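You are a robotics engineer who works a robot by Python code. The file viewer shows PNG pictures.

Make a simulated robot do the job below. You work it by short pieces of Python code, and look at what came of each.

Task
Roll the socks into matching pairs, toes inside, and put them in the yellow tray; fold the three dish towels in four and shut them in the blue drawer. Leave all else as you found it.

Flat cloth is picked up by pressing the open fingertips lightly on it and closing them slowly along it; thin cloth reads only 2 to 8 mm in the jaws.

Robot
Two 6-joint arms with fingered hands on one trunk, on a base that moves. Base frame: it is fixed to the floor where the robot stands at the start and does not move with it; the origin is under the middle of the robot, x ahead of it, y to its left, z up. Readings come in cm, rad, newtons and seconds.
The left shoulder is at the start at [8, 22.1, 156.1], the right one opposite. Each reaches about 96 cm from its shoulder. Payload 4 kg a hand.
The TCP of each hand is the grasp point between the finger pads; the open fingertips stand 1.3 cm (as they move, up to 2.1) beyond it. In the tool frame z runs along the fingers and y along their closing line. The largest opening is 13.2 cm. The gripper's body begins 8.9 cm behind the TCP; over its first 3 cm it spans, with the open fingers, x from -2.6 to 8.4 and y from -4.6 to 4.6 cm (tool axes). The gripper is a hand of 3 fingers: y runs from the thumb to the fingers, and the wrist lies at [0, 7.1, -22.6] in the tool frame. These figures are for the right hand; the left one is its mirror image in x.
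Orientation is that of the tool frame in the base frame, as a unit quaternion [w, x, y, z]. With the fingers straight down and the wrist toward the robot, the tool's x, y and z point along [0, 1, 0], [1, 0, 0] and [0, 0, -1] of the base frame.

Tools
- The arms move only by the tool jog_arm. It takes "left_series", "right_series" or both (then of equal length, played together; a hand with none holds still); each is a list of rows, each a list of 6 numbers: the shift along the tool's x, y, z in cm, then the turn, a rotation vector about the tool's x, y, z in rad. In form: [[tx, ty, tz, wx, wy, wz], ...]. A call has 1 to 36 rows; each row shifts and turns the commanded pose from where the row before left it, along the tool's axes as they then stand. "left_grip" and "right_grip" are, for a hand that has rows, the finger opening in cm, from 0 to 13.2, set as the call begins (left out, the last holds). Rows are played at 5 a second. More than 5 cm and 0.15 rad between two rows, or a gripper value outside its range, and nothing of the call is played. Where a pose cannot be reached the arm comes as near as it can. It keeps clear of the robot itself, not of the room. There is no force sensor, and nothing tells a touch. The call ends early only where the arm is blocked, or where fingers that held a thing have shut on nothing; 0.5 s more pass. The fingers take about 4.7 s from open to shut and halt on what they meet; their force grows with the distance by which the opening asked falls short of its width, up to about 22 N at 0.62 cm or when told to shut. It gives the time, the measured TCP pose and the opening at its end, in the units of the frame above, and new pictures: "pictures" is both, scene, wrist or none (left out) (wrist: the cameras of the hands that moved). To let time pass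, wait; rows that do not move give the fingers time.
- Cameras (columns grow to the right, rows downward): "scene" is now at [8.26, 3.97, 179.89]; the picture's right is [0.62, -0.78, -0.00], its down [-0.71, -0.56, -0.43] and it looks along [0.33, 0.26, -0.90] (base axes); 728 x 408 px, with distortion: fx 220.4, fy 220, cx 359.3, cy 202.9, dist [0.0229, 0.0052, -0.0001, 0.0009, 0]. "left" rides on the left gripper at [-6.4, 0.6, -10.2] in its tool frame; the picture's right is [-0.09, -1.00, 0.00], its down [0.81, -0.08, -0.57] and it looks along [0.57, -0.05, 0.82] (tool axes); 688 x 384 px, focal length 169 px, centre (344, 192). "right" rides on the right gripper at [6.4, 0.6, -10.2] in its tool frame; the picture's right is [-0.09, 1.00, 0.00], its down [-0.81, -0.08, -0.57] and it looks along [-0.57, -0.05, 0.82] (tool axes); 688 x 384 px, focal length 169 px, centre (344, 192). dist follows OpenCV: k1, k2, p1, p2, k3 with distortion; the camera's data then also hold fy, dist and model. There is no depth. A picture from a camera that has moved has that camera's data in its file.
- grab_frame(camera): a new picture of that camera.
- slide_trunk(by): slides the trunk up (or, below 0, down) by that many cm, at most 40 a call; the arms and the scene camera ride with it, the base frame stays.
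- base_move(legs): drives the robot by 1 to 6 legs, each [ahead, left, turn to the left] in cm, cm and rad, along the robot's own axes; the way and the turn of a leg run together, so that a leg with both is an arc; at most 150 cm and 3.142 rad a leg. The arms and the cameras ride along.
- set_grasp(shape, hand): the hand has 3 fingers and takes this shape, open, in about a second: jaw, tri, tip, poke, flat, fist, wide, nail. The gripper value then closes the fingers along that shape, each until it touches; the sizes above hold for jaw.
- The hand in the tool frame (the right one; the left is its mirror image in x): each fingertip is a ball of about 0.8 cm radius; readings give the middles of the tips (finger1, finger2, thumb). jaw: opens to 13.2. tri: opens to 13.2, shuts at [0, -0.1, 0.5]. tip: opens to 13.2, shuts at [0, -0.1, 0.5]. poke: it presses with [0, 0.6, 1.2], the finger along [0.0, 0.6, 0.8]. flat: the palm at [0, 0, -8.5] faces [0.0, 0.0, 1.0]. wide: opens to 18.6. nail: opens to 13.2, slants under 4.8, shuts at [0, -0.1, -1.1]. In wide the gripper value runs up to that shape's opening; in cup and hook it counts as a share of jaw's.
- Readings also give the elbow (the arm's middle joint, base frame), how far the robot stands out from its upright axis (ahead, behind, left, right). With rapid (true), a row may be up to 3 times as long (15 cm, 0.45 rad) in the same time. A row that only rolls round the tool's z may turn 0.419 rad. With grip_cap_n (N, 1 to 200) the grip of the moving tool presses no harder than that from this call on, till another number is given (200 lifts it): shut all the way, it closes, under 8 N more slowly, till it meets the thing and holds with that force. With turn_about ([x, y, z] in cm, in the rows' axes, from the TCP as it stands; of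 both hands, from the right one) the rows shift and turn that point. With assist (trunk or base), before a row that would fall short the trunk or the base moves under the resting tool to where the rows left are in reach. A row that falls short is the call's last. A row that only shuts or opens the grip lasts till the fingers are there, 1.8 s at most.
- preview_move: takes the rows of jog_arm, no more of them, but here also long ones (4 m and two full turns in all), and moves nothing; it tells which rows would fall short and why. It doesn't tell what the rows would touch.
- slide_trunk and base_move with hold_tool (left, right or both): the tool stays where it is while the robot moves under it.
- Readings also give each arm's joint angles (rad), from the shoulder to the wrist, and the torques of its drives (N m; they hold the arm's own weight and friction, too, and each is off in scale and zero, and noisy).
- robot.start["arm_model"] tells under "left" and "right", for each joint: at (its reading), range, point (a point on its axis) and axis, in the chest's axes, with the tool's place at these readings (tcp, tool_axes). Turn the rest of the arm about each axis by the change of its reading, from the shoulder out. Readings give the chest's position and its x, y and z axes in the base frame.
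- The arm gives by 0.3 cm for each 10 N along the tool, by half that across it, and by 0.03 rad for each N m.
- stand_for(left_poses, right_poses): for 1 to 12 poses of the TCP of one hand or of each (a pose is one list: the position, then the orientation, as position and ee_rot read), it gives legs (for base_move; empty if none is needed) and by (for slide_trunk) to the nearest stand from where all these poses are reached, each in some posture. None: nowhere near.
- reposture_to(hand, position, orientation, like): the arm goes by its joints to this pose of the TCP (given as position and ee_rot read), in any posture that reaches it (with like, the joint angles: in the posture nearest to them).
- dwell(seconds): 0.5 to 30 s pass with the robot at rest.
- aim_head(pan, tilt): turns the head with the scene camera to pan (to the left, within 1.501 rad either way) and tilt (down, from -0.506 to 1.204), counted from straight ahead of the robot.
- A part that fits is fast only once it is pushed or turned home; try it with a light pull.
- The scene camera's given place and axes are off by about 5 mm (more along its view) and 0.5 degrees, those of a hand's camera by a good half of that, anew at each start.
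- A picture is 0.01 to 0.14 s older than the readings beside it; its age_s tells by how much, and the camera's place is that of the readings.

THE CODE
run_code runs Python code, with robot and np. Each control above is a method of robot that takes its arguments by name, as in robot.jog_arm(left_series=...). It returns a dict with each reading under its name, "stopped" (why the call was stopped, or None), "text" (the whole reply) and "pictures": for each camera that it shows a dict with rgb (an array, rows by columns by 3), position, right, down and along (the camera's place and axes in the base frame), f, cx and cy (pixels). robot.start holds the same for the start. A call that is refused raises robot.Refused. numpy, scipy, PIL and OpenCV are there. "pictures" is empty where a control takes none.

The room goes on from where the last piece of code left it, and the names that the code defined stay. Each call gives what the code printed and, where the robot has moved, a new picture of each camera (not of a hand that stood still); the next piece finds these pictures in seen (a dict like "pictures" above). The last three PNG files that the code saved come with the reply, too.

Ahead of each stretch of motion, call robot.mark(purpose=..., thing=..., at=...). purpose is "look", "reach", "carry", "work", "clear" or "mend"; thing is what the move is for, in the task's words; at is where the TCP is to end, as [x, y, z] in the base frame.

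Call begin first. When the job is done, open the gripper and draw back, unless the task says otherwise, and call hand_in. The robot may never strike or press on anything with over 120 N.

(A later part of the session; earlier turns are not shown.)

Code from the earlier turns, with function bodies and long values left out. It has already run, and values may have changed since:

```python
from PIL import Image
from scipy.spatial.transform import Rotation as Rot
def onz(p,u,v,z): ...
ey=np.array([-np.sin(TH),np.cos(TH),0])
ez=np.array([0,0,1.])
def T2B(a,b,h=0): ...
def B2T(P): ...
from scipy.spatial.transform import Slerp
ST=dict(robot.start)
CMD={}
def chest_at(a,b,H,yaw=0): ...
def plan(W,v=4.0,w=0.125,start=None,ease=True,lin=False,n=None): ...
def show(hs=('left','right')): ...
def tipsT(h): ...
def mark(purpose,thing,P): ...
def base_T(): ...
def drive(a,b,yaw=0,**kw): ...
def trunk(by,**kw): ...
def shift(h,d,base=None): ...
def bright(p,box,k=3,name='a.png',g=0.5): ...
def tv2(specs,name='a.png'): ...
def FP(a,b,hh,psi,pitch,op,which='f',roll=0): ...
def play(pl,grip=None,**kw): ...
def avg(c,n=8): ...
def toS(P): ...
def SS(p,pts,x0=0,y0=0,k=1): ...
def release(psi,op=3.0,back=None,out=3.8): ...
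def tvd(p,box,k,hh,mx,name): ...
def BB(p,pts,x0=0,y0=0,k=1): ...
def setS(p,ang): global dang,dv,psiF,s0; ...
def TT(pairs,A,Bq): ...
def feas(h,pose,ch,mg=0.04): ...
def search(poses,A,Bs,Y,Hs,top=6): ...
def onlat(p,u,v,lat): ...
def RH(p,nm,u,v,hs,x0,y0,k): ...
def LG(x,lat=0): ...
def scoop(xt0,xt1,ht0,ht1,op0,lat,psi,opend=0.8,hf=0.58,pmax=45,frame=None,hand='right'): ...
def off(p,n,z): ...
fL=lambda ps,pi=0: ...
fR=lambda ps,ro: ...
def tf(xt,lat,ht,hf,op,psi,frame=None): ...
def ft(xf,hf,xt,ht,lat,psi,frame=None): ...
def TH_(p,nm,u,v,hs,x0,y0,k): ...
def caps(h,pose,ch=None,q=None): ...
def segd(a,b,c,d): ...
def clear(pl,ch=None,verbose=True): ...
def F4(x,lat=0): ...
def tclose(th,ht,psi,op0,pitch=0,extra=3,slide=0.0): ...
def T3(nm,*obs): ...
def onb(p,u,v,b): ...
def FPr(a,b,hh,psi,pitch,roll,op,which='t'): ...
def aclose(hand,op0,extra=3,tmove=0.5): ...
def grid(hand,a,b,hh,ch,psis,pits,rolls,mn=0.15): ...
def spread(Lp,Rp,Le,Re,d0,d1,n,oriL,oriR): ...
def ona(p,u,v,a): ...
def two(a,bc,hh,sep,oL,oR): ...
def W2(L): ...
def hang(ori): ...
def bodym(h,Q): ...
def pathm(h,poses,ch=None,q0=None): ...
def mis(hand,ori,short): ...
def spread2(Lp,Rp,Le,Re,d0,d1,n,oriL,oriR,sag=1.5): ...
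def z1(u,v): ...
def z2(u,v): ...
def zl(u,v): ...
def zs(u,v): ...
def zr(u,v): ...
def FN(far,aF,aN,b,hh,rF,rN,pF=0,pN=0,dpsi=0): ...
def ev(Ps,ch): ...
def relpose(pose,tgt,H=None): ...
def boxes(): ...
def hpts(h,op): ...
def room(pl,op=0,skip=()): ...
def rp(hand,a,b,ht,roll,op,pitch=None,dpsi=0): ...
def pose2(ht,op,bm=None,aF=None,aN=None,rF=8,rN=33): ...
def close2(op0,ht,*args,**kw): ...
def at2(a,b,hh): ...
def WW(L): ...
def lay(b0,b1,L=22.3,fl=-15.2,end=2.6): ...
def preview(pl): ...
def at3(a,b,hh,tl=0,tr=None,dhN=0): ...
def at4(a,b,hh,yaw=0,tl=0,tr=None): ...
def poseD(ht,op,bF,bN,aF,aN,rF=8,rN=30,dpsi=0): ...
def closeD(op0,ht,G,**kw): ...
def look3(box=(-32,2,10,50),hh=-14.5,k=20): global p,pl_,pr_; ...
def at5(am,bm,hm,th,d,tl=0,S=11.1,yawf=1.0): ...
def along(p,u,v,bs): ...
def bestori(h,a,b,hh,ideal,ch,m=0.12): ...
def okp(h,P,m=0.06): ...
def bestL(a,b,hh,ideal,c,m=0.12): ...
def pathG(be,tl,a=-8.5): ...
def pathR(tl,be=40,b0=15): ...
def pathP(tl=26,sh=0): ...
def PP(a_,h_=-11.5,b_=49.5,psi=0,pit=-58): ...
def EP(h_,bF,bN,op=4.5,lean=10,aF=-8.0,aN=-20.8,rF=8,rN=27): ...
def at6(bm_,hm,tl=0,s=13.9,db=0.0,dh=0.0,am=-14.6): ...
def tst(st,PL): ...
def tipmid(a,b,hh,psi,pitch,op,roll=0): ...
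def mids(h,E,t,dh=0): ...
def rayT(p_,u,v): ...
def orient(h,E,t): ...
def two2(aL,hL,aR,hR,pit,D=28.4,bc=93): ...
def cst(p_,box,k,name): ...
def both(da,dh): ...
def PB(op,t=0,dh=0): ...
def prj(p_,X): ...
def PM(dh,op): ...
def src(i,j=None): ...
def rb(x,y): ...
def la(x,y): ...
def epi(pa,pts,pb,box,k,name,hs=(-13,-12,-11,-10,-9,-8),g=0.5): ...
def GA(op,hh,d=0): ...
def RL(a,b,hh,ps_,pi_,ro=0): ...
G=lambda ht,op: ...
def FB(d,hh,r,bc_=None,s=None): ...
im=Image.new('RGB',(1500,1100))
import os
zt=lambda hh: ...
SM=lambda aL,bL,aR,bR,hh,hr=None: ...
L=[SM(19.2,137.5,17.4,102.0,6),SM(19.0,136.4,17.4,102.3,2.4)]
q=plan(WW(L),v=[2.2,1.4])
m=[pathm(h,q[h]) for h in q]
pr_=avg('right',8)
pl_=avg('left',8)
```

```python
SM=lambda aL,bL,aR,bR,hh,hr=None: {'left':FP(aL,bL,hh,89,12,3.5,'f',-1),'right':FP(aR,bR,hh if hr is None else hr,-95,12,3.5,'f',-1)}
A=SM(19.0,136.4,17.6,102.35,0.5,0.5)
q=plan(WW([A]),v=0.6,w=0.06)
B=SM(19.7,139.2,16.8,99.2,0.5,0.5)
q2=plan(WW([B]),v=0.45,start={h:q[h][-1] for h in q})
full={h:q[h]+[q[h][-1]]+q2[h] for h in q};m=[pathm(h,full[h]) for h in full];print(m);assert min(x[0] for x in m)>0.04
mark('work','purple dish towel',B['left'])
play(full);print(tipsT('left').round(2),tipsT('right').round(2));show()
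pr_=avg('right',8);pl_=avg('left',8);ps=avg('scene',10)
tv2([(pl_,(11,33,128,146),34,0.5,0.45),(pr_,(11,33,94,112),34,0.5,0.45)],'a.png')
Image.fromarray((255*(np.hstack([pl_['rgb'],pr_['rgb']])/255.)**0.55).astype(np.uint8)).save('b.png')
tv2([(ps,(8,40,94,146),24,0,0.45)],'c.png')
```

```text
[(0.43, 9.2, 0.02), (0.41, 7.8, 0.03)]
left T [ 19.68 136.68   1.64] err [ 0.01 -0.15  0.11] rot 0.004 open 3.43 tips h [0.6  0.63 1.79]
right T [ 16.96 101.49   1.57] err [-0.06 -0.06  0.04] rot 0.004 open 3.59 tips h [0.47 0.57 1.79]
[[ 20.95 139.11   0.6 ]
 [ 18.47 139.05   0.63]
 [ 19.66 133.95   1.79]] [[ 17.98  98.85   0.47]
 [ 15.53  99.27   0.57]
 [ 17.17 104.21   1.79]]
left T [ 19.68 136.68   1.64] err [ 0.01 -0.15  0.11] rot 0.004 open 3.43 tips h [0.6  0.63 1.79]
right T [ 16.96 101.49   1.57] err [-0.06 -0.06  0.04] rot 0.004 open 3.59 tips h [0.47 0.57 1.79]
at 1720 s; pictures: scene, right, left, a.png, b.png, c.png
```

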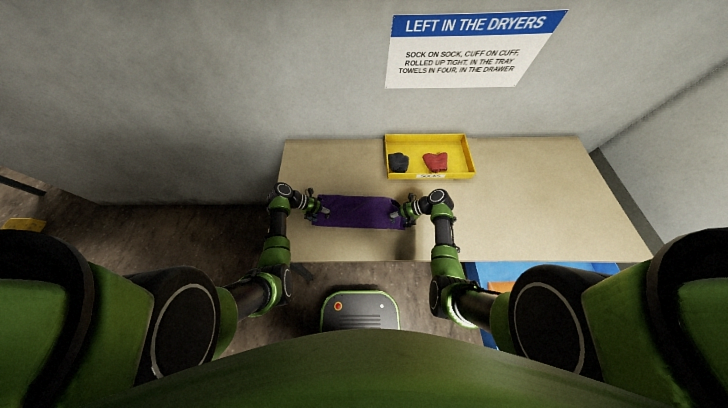

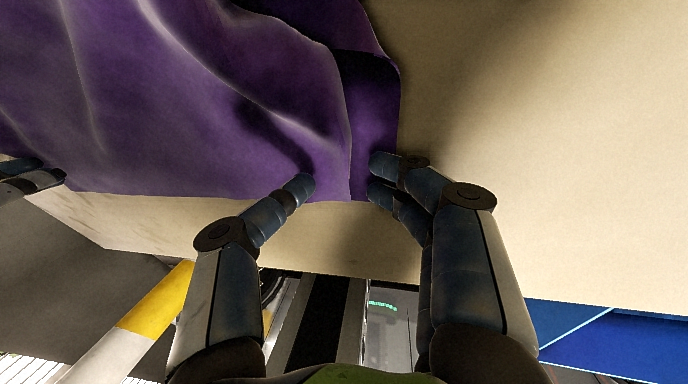

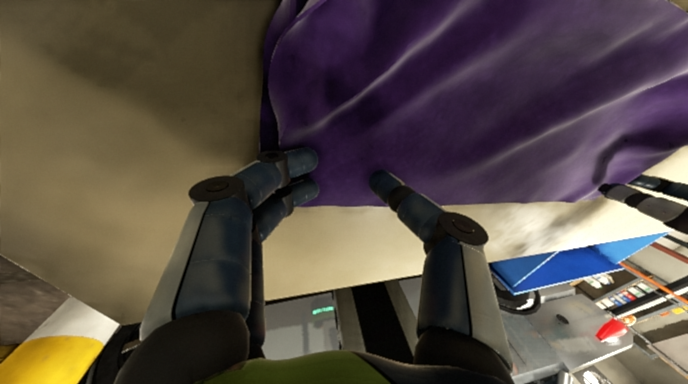

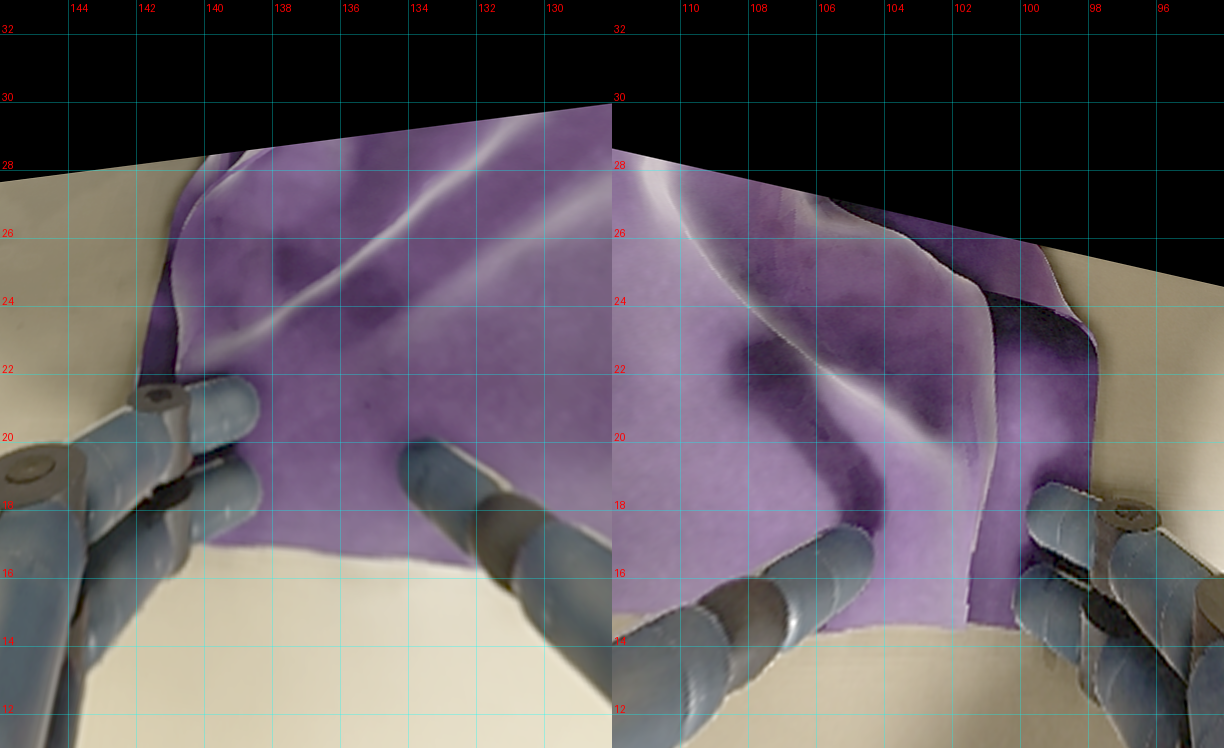

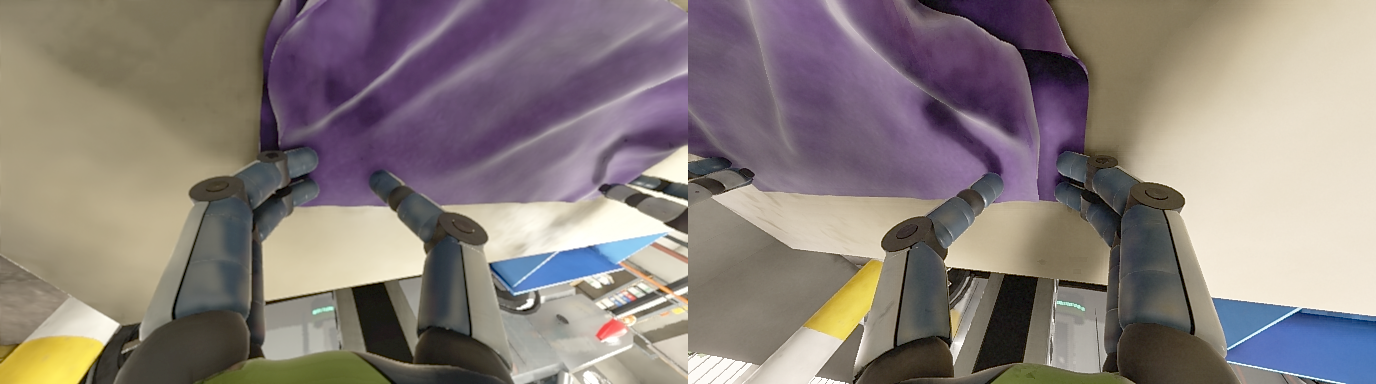

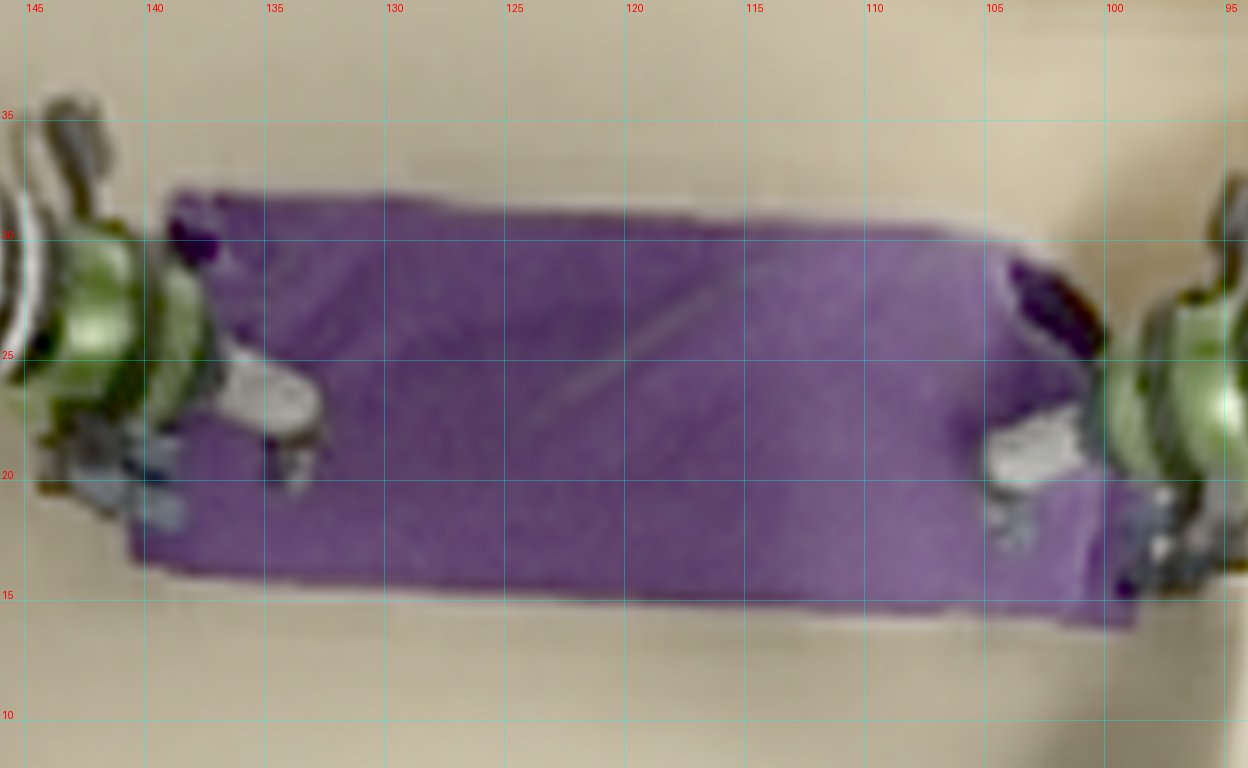

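```python
W=[FP(16.9,99.0,2.2,-95,12,3.5,'f',-1),FP(20,98.0,5.5,-85,12,3.5,'f',-2),FP(25,98.5,6.5,-70,12,3.5,'f',-2)]
q=plan({'right':W},v=[0.8,1.6,1.8],w=0.08);m=[pathm(h,q[h]) for h in q];print(m);assert min(x[0] for x in m)>0.04
print(room(q,3.5))
mark('reach','purple dish towel',FP(26,102,0.7,-60,12,3.5,'f',0))
p_old=pr_
play(q);show(['right'])
pr_=avg('right',10);ps=avg('scene',10)
tv2([(pr_,(13,37,92,116),34,0.5,0.45)],'a.png')
bright(pr_,(200,20,460,260),4,'b.png',0.45)
```

```text
[(0.12, 7.6, 0.09)]
[('right', (0.3, 0, 'tip', 'top'))]
right T [ 24.19 100.69   7.53] err [-0.02 -0.04 -0.  ] rot 0.002 open 3.54 tips h [6.46 6.54 7.77]
right T [ 24.19 100.69   7.53] err [-0.02 -0.04 -0.  ] rot 0.002 open 3.54 tips h [6.46 6.54 7.77]
at 1723 s; pictures: scene, right, a.png, b.png
```

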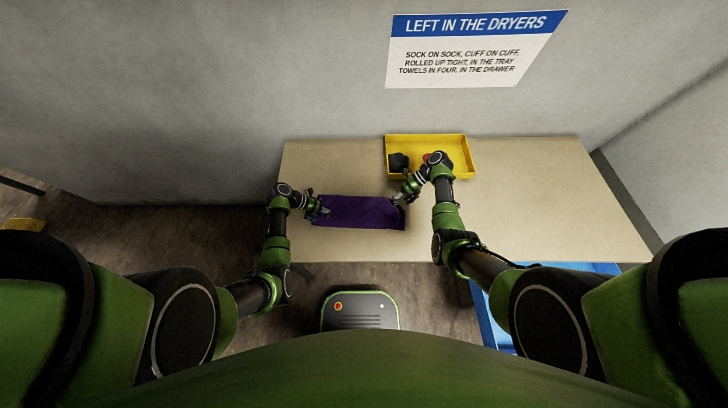

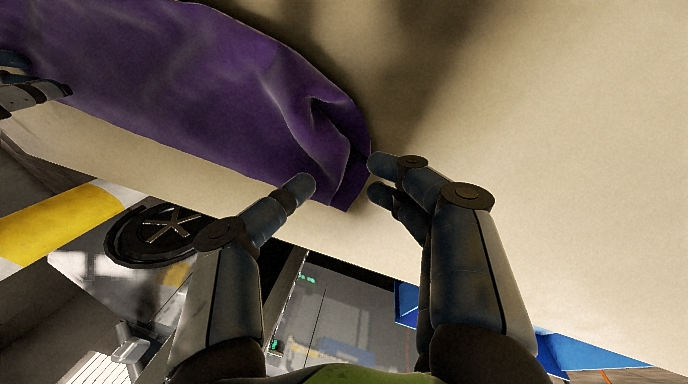

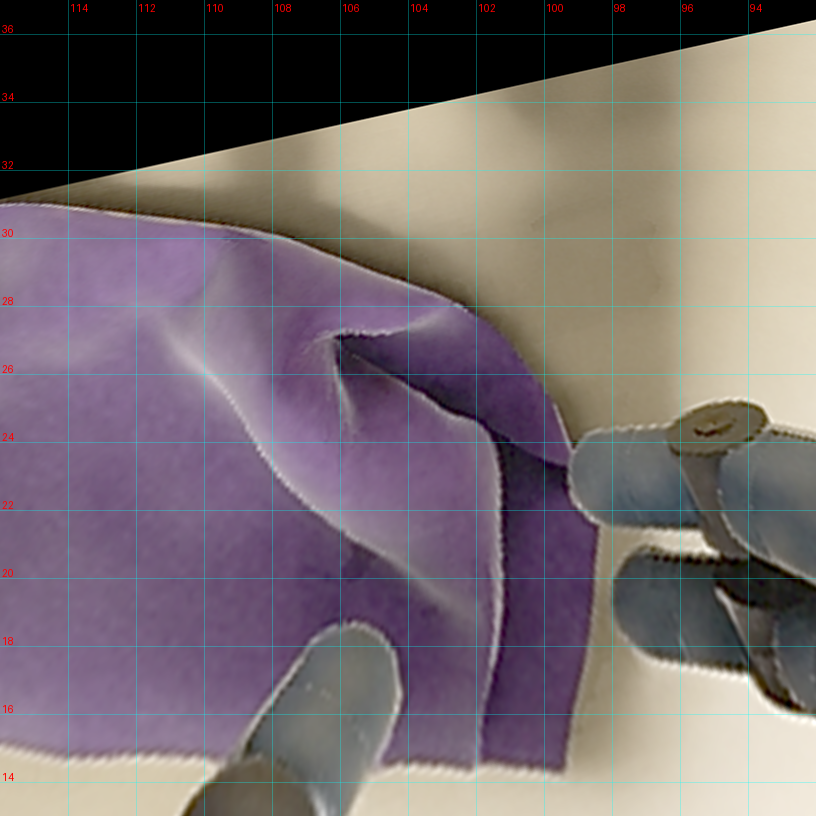

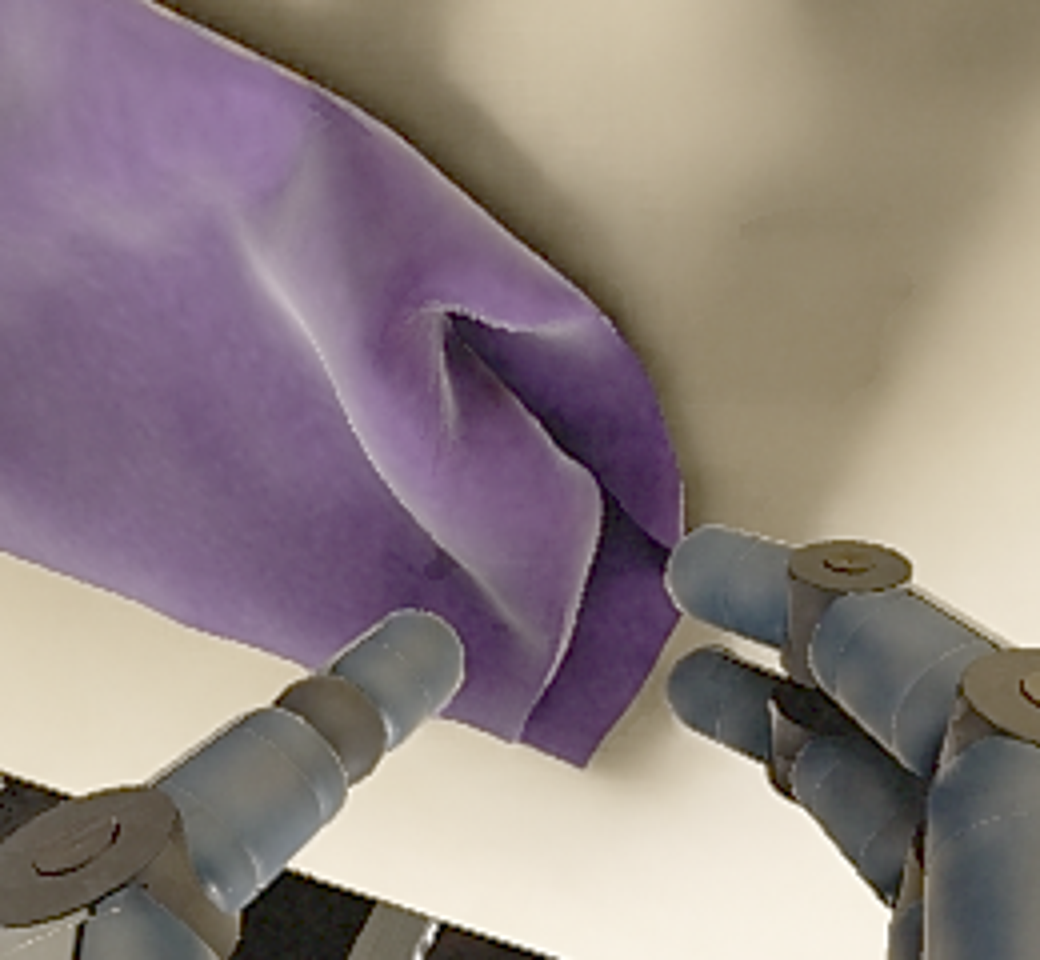

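```python
G=lambda a,b,hh: FP(a,b,hh,-72,11,3.5,'f',0)
W=[G(26.0,102.0,4.0),G(26.2,102.9,1.8),G(26.2,102.9,0.72)]
q=plan({'right':W},v=[1.6,1.2,0.6],w=0.08)
q2=plan({'right':[G(27.8,98.9,0.52)]},v=0.5,start={'right':q['right'][-1]})
full={'right':q['right']+q2['right']}
m=pathm('right',full['right']);print(m,room(full,3.5,skip=(('tip','top'),)));assert m[0]>0.04
mark('work','purple dish towel',G(27.8,98.9,0.52))
play(full);show(['right'])
pr_=avg('right',10);ps=avg('scene',10)
tv2([(pr_,(13,37,92,116),34,0.5,0.45)],'a.png')
bright(pr_,(160,20,460,300),4,'b.png',0.45)
tv2([(ps,(8,40,94,146),24,0,0.45)],'c.png')
```

```text
(0.15, 19.6, 0.06) [('right', (1.0, 17, 'kn', 'top'))]
right T [ 27.12 101.13   1.49] err [ 0.05 -0.04 -0.02] rot 0.004 open 3.51 tips h [0.48 0.49 1.68]
right T [ 27.12 101.13   1.49] err [ 0.05 -0.04 -0.02] rot 0.004 open 3.51 tips h [0.48 0.49 1.68]
at 1727 s; pictures: scene, right, a.png, b.png, c.png
```

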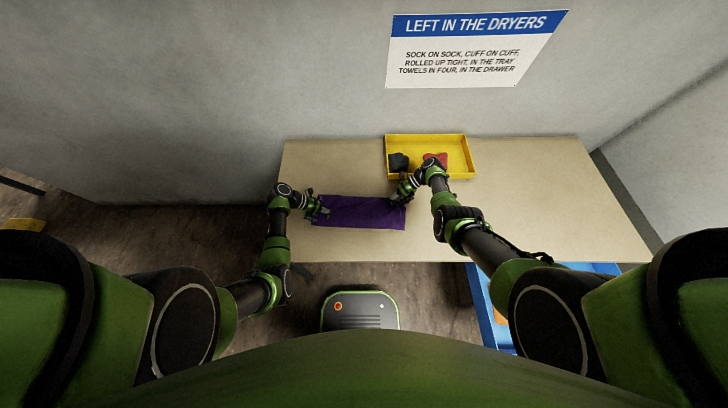

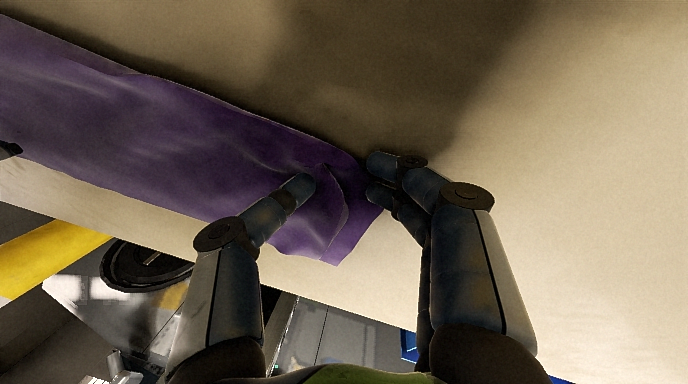

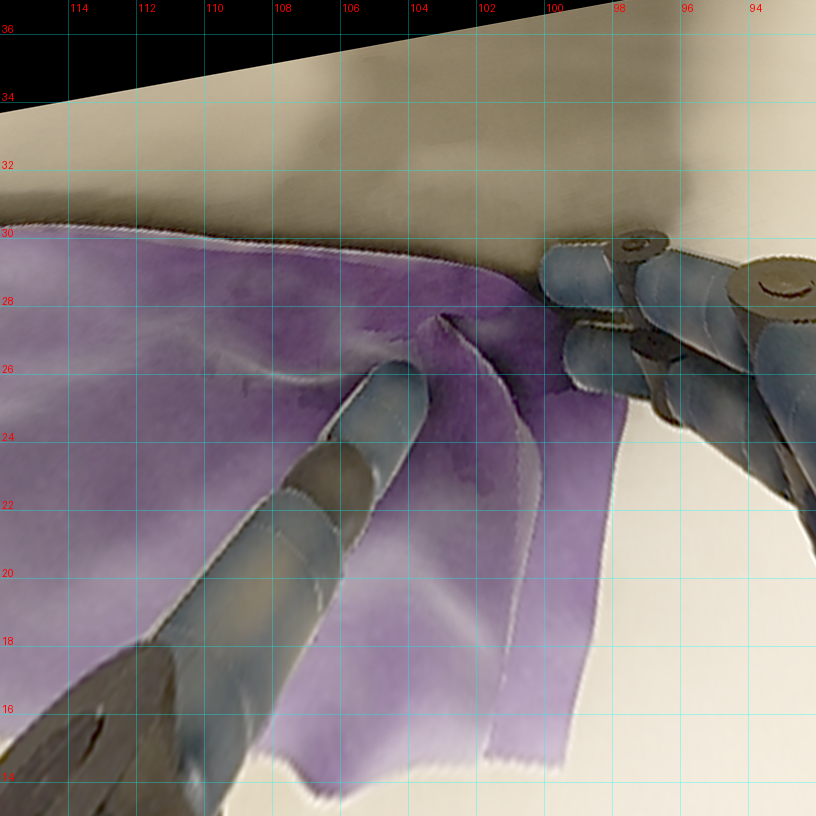

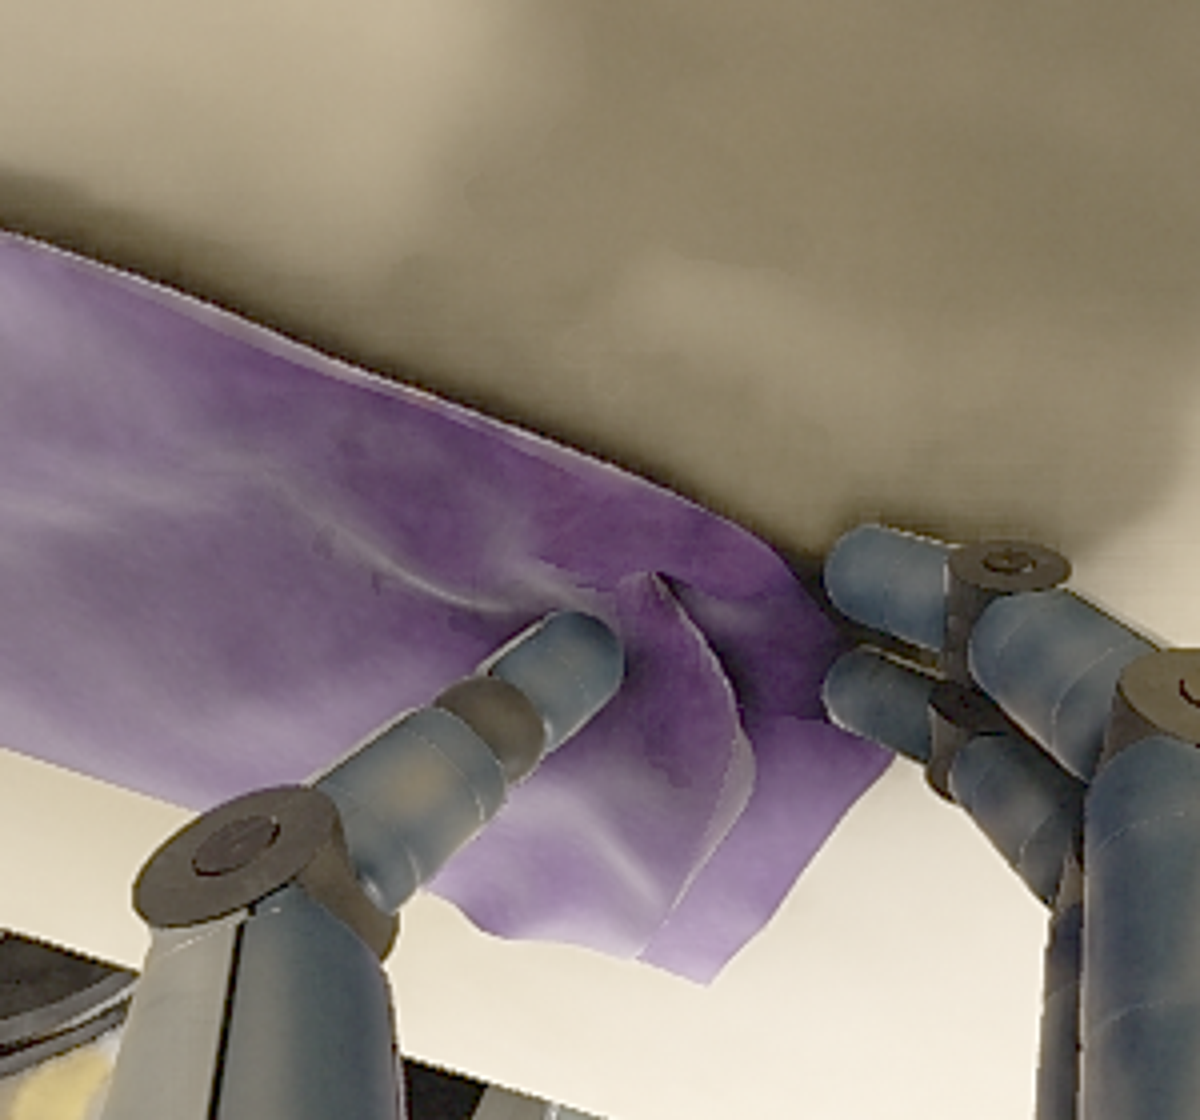

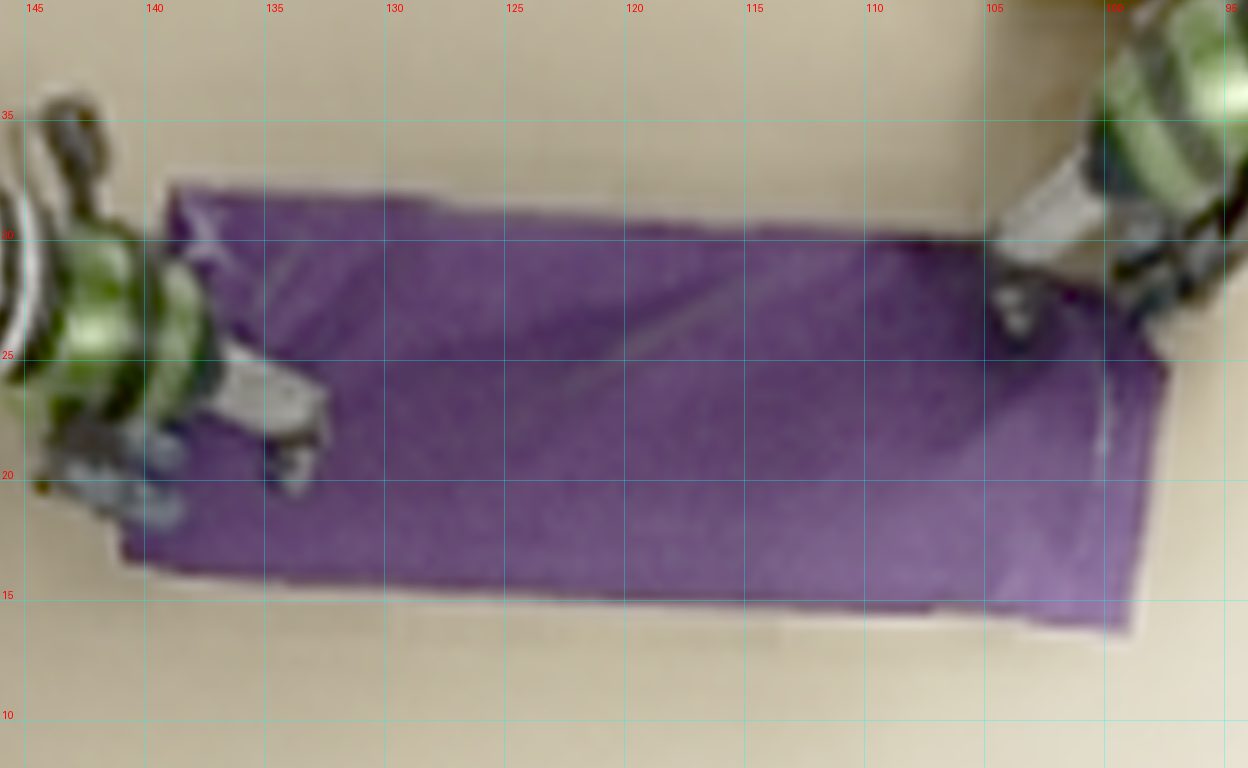

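```python
import io,contextlib
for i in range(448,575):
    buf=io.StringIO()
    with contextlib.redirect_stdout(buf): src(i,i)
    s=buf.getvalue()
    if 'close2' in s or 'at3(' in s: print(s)
```

```text
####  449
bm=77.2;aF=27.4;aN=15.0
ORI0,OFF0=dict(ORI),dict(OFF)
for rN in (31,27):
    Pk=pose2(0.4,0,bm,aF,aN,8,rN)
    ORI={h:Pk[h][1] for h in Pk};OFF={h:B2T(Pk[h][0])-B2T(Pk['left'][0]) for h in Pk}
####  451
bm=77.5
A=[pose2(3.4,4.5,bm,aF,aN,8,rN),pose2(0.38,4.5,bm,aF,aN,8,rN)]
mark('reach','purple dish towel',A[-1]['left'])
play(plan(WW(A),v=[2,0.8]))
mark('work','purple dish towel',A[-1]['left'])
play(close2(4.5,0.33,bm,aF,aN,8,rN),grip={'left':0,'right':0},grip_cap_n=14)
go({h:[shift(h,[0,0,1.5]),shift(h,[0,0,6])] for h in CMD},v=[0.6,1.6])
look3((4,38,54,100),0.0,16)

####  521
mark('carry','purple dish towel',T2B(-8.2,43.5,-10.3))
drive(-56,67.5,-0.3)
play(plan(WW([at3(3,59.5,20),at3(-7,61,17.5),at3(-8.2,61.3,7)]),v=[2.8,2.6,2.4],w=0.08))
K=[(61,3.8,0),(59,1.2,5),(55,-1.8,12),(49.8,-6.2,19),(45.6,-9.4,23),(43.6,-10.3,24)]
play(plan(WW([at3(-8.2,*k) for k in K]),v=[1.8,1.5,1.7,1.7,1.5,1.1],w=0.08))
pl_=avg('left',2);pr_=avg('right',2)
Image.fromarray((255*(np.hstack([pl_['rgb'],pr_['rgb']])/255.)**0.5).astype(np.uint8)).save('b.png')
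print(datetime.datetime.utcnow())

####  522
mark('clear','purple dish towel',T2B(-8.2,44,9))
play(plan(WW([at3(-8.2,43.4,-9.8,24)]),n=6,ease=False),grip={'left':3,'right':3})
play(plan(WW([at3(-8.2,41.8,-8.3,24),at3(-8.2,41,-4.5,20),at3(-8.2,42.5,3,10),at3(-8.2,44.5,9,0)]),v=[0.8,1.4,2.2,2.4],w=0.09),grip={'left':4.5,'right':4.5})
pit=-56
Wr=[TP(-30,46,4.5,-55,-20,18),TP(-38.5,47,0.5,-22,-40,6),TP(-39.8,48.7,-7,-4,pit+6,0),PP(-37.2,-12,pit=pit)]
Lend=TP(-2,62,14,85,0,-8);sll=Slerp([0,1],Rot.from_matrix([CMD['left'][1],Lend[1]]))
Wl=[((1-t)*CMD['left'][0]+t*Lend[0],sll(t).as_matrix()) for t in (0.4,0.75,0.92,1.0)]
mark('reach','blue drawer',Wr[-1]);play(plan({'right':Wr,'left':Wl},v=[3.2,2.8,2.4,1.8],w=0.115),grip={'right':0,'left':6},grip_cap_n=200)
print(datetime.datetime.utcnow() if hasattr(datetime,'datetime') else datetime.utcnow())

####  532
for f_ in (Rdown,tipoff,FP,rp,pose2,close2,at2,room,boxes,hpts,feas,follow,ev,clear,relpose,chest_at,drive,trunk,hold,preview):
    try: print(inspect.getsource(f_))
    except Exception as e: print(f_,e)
at 1727 s; pictures: none, as the robot has not moved
```

```python
aF=28.1;aN=17.7;bF=120.1;bN=120.7;op0=5.5;rN=31
def PM(dh,op,hF=0.48,hN=0.52): return {'left':rp('left',aF,bF,hF+dh,8,op,dpsi=-3),'right':rp('right',aN,bN,hN+dh,rN,op,dpsi=-3)}
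res=[]
for a in (-39,-42,-45):
    for b in (128,131,134):
        for yw in (-0.2,-0.3,-0.4):
            up={h:(PM(0,0)[h][0]+ez*25,PM(0,0)[h][1]) for h in CMD}
            m,c=ev([PM(9,op0),PM(0,op0),PM(0,0),up],chest_at(a,b,138.1,yw))
            res.append((round(float(m),2),float(c),a,b,yw))
print(sorted(res,key=lambda r:-min(r[0]*8,r[1]))[:10])
Pk=PM(0,0);ORI={h:Pk[h][1] for h in Pk};OFF={h:B2T(Pk[h][0])-B2T(Pk['left'][0]) for h in Pk}
K=[(63.3,12,0),(63,9.2,2),(59.8,6.2,7),(54.3,2.3,14),(48.3,-3.3,21),(43.6,-8.2,24),(41.0,-10.1,24)]
L=[at3(-8.3,*k) for k in K]
for st in [(-56.3,67.6,-0.3),(-56.3,64,-0.3),(-53,66,-0.3),(-56,67.6,-0.4)]:
    ch=chest_at(st[0],st[1],138.1,st[2]);print(st,ev(L,ch),[[round(feas(h,P[h],ch),2) for P in L] for h in CMD])
print(room(WW(L),0),room(WW(L[-1:]),3))
```

```text
[(0.26, 1.9, -42, 134, -0.3), (0.22, 2.1, -39, 134, -0.3), (0.22, 2.0, -42, 134, -0.2), (0.22, 1.7, -42, 134, -0.4), (0.22, 1.6, -39, 131, -0.2), (0.26, 1.6, -45, 134, -0.3), (0.19, 2.3, -39, 134, -0.2), (0.26, 1.5, -45, 134, -0.4), (0.18, 1.9, -39, 134, -0.4), (0.18, 1.4, -39, 131, -0.3)]
(-56.3, 67.6, -0.3) (np.float64(-0.020918491631546743), -9) [[0.29, 0.35, 0.42, 0.51, np.float64(0.65), np.float64(0.37), np.float64(-0.02)], [0.3, 0.35, 0.38, 0.48, np.float64(0.36), np.float64(0.24), np.float64(0.24)]]
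(-56.3, 64, -0.3) (0.24635421515029998, np.float64(1.0)) [[0.25, 0.31, 0.38, 0.48, 0.63, np.float64(0.56), np.float64(0.32)], [np.float64(0.34), 0.4, 0.42, 0.49, np.float64(0.49), np.float64(0.3), np.float64(0.26)]]
(-53, 66, -0.3) (np.float64(0.15101509197735047), np.float64(2.4)) [[0.29, np.float64(0.29), 0.41, 0.49, np.float64(0.62), np.float64(0.57), np.float64(0.33)], [0.25, 0.3, 0.33, 0.42, np.float64(0.41), np.float64(0.19), np.float64(0.15)]]
(-56, 67.6, -0.4) (np.float64(0.2711035285175131), np.float64(2.2)) [[0.28, 0.34, 0.41, 0.49, np.float64(0.64), np.float64(0.53), np.float64(0.27)], [0.34, 0.39, 0.43, 0.52, np.float64(0.43), np.float64(0.32), np.float64(0.31)]]
[('left', (1.4, 6, 'cam', 'top')), ('right', (3.3, 6, 'tip', 'floor'))] [('left', (1.4, 0, 'cam', 'top')), ('right', (2.8, 0, 'tip', 'floor'))]
at 1727 s; pictures: none, as the robot has not moved
```

```python
tgt=(-42,134,-0.3)
pre=PM(8.5,op0);rel={h:relpose(pre[h],tgt,138.1) for h in pre}
print([B2T(rel[h][0]).round(1) for h in rel],base_T())
up={'left':shift('left',[0,0.3,2.5]),'right':shift('right',[0,-0.3,2.5])}
best=None
for t1,dh,sp in ((0.5,0,4),(0.6,0,4),(0.4,2,4),(0.6,2,6),(0.5,-2,2)):
    mid={h:((up[h][0]+rel[h][0])/2+ez*dh+(ey*sp if h=='left' else -ey*sp),Slerp([0,1],Rot.from_matrix([up[h][1],rel[h][1]]))(t1).as_matrix()) for h in up}
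    q=plan(WW([up,mid,rel]),v=[1.2,3,3],w=0.12)
    m=[pathm(h,q[h]) for h in q];c=clear(q,verbose=False);print(t1,dh,sp,m,c)
    sc=min(min(x[0] for x in m)*8,c[0])
    if best is None or sc>best[0]+0.05: best=(sc,q)
print(best[0])
```

```text
[array([ 41.4, 126.3,  23. ]), array([ 31.1, 123.7,  23.2])] (np.float64(-29.666506426088826), np.float64(119.13013429217155), 0.0)
0.5 0 4 [(0.37, 9.9, 0.06), (0.27, 14.0, 0.17)] (np.float64(2.3), 14, 'fore', 'wrist')
0.6 0 4 [(0.37, 9.9, 0.07), (0.28, 13.4, 0.19)] (np.float64(2.3), 14, 'fore', 'wrist')
0.4 2 4 [(0.36, 9.9, 0.06), (0.24, 14.4, 0.16)] (np.float64(2.3), 14, 'fore', 'wrist')
0.6 2 6 [(0.37, 9.8, 0.07), (0.27, 13.4, 0.19)] (np.float64(2.3), 14, 'fore', 'wrist')
0.5 -2 2 [(0.37, 9.8, 0.06), (0.29, 14.0, 0.17)] (np.float64(2.2), 12, 'body', 'cam')
2.24
at 1727 s; pictures: none, as the robot has not moved
```

```python
mark('reach','purple dish towel',PM(0,op0)['left'])
play(best[1],grip={'left':op0,'right':op0})
r=drive(*tgt);print(r['stopped']);trunk(138.1-ST['chest position'][2]);show()
pr_=avg('right',6);ps=avg('scene',10);pl_=avg('left',6)
tv2([(pr_,(8,38,94,146),13,0.3,0.5),(pl_,(8,38,94,146),13,0.3,0.5)],'c.png')
tv2([(ps,(8,38,92,148),22,0.3,0.5)],'b.png')
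```

```text
left T [ 41.46 126.13  23.  ] err [ 0.08 -0.17 -0.02] rot 0.007 open 5.49 tips h [22.72 22.46 22.45]
right T [ 31.03 123.75  23.25] err [-0.05  0.01  0.  ] rot 0.001 open 5.46 tips h [23.78 22.54 22.49]
base [-42.55 134.13  -0.3 ]
None
chest [25.92, 126.63, 138.13]
left T [ 28.02 119.99   9.43] err [0. 0. 0.] rot 0.000 open 5.49 tips h [9.15 8.88 8.89]
right T [ 17.35 120.74   9.73] err [0. 0. 0.] rot 0.000 open 5.46 tips h [10.25  9.01  8.98]
at 1736 s; pictures: scene, right, left, c.png, b.png
```

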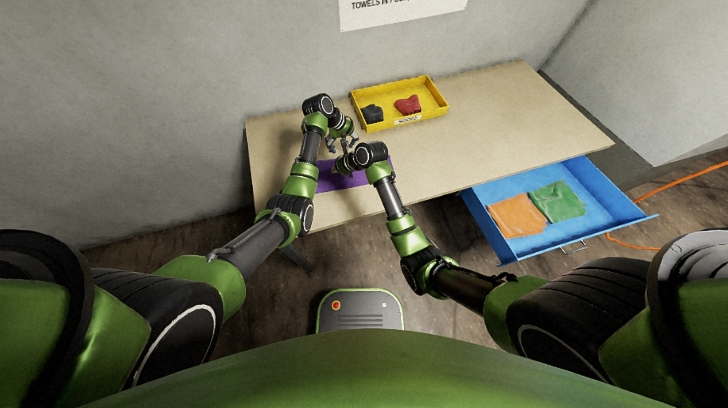

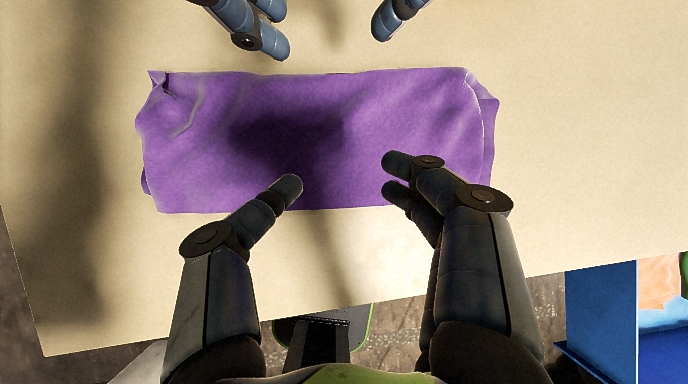

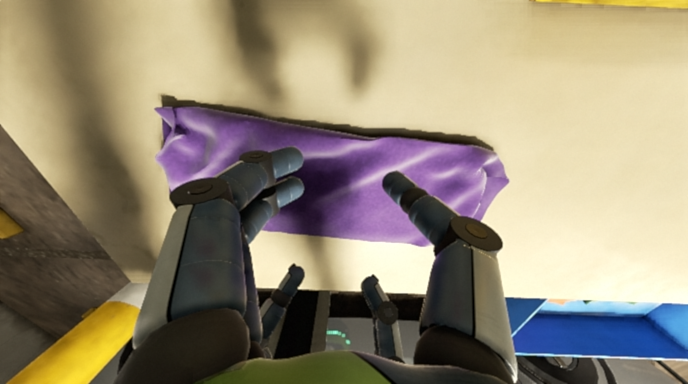

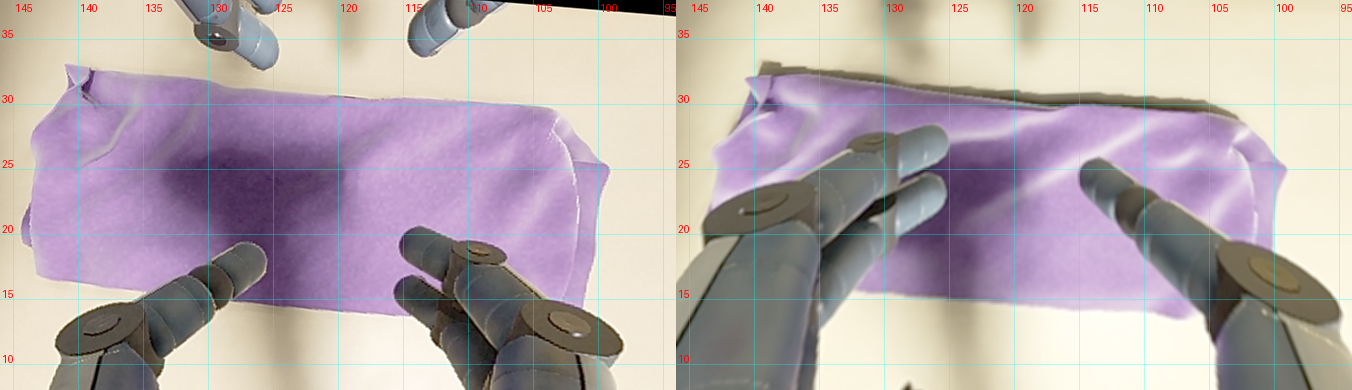

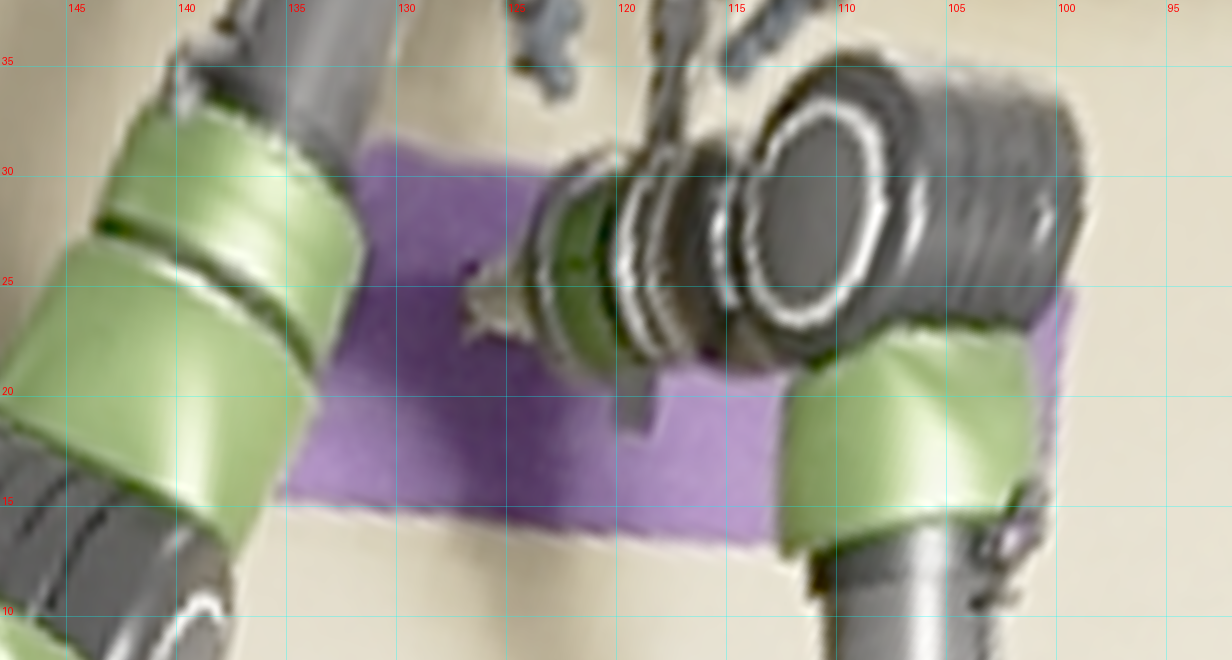

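```python
pr_=avg('right',10);pl_=avg('left',10)
tv2([(pr_,(10,36,96,148),27,0.0,0.8)],'c.png');tv2([(pl_,(10,36,96,148),27,0.0,0.8)],'a.png')
T3('R lower side corner',(pr_,499.5,100),(pl_,509,180))
T3('L crease tip',(pr_,147,70),(pl_,155,108))
T3('L side',(pr_,136,122),(pl_,156,157))
for nm,p_,u,v,hh in [('table FL',pr_,45,357,-0.4),('tray',pl_,537,3,-0.4)]: print(nm,B2T(onz(p_,u,v,zt(hh))).round(1))
```

```text
R lower side corner [25.1 99.   0.3] [0.01 0.01]
L crease tip [ 32.1 139.5   1.6] [0.21 0.21]
L side [ 26.9 141.9   1.5] [0.17 0.17]
table FL [  0.2 161.3  -0.4]
tray [ 41.3 103.8  -0.4]
at 1736 s; pictures: c.png, a.png
```

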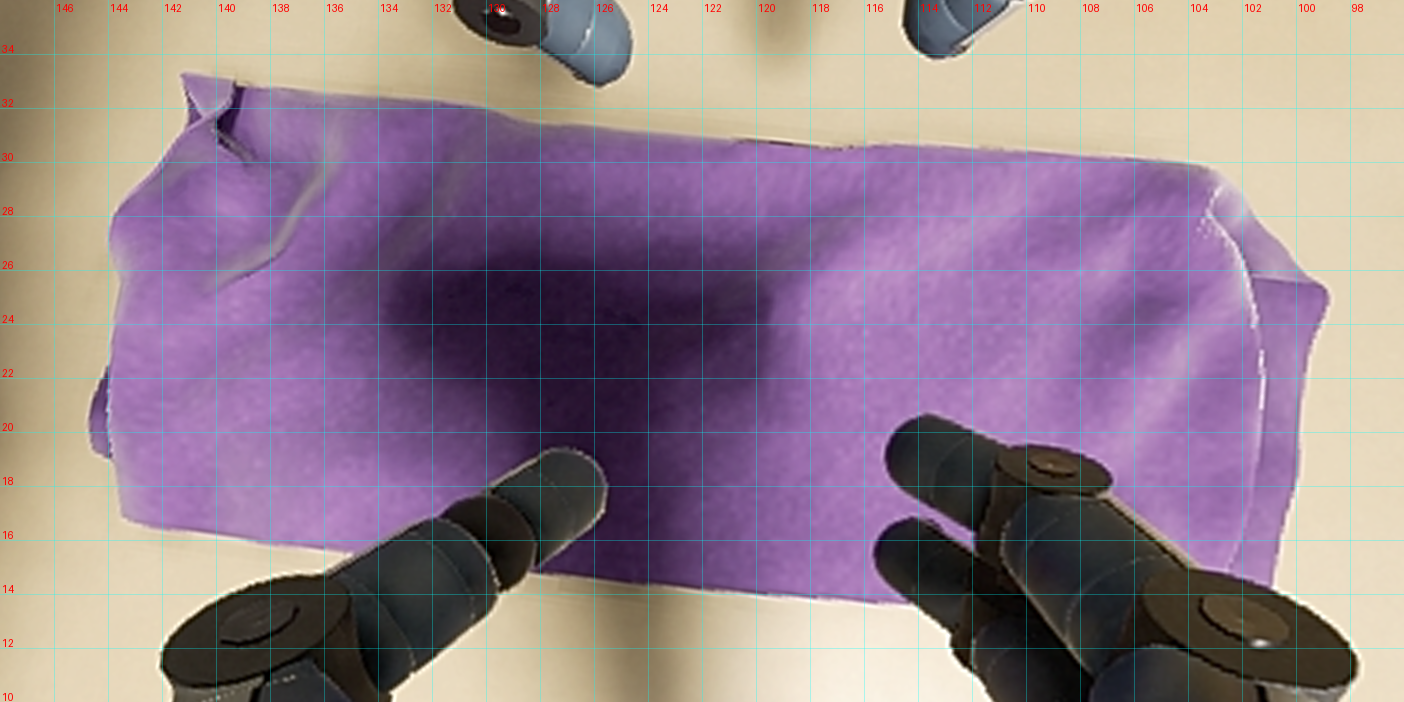

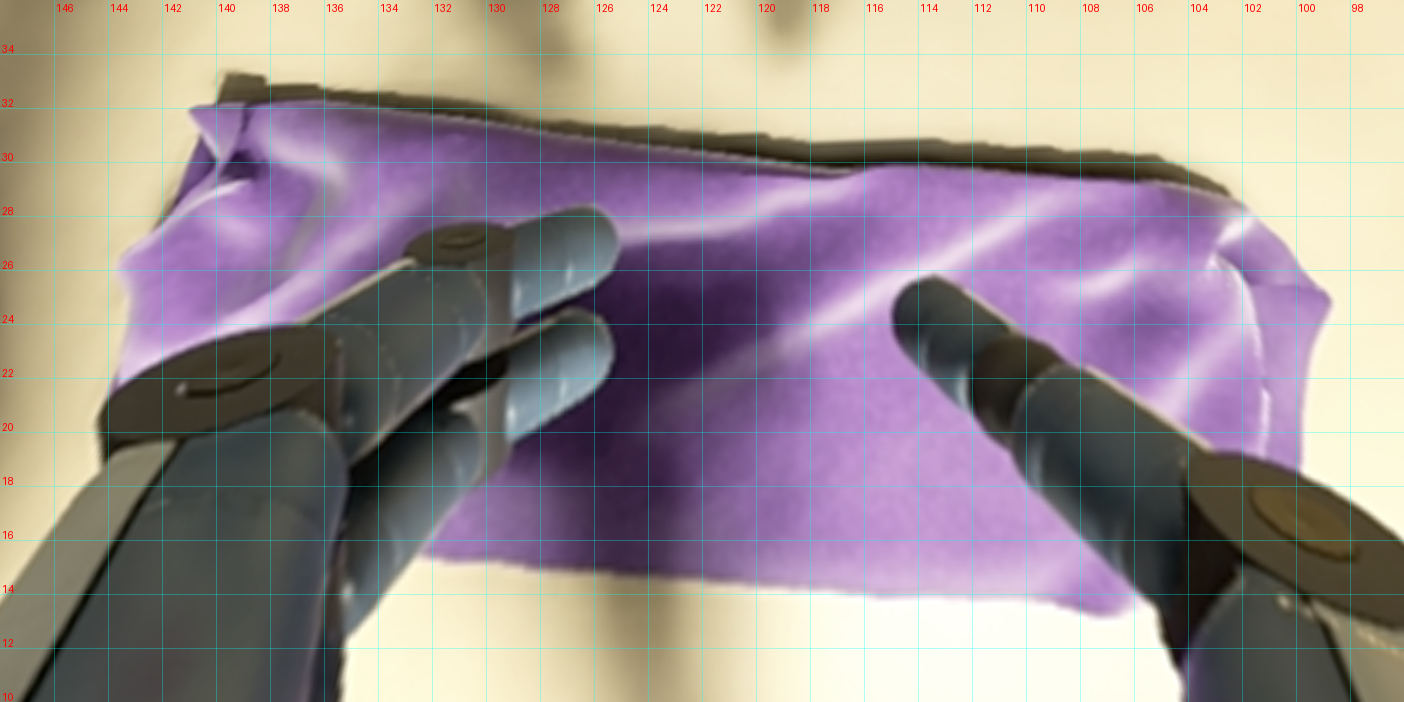

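```python
aF=28.2;aN=17.9;bF=121.2;bN=122.1
def PM(dh,op,hF=0.47,hN=0.47): return {'left':rp('left',aF,bF,hF+dh,8,op,dpsi=-5),'right':rp('right',aN,bN,hN+dh,rN,op,dpsi=-5)}
q=plan(WW([PM(3.2,op0),PM(0,op0)]),v=[2,0.8]);m=[pathm(h,q[h]) for h in q];c=clear(q);print(m);assert min(x[0] for x in m)>0.04 and c[0]>0.7
S=[PM(0,max(0,op0-0.56*k)) for k in range(1,11)];S+=[S[-1]]*3
print(clear(WW(S)))
mark('reach','purple dish towel',PM(0,op0)['left'])
play(q);print(tipsT('left').round(2),tipsT('right').round(2))
mark('work','purple dish towel',PM(0,0)['left'])
play(WW(S),grip={'left':0,'right':0},grip_cap_n=14)
gap=lambda h: round(float(np.mean([x[1] for x in ST[h+'_fingertips'][:2]])-ST[h+'_fingertips'][2][1]),2)
print(ST['left_fingertips'],ST['right_fingertips'],gap('left'),gap('right'))
pr_=avg('right',6);pl_=avg('left',6)
Image.fromarray((255*(np.hstack([pl_['rgb'],pr_['rgb']])/255.)**0.7).astype(np.uint8)).save('b.png')
```

```text
clearance (np.float64(2.3), 1, 'fore', 'wrist')
[(0.6, 26.3, 0.05), (0.66, 13.4, 0.06)]
clearance (np.float64(2.4), 12, 'body', 'cam')
(np.float64(2.4), 12, 'body', 'cam')
left T [ 28.06 121.26   1.08] err [-0.08  0.03  0.05] rot 0.004 open 5.49 tips h [0.81 0.52 0.53]
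right T [ 17.63 122.12   1.37] err [-0.03  0.01  0.18] rot 0.006 open 5.46 tips h [1.89 0.64 0.63]
[[ 29.64 124.6    0.81]
 [ 27.22 124.92   0.52]
 [ 27.85 117.71   0.53]] [[ 18.59 118.53   1.89]
 [ 16.54 118.51   0.64]
 [ 18.14 125.6    0.63]]
left T [ 28.05 121.22   1.11] err [-0.09 -0.01  0.08] rot 0.005 open 0.26 tips h [0.75 0.48 0.72]
right T [ 17.65 122.02   1.37] err [-0.02 -0.09  0.18] rot 0.006 open 0.0 tips h [1.49 0.55 1.06]
[[-1.24, 0.7, 0.56], [1.31, 0.83, 0.47], [0.02, -1.01, 0.37]] [[1.19, 0.68, 0.67], [-1.15, 1.09, 0.4], [0.0, -0.53, 0.3]] 1.77 1.42
at 1743 s; pictures: scene, right, left, b.png
```

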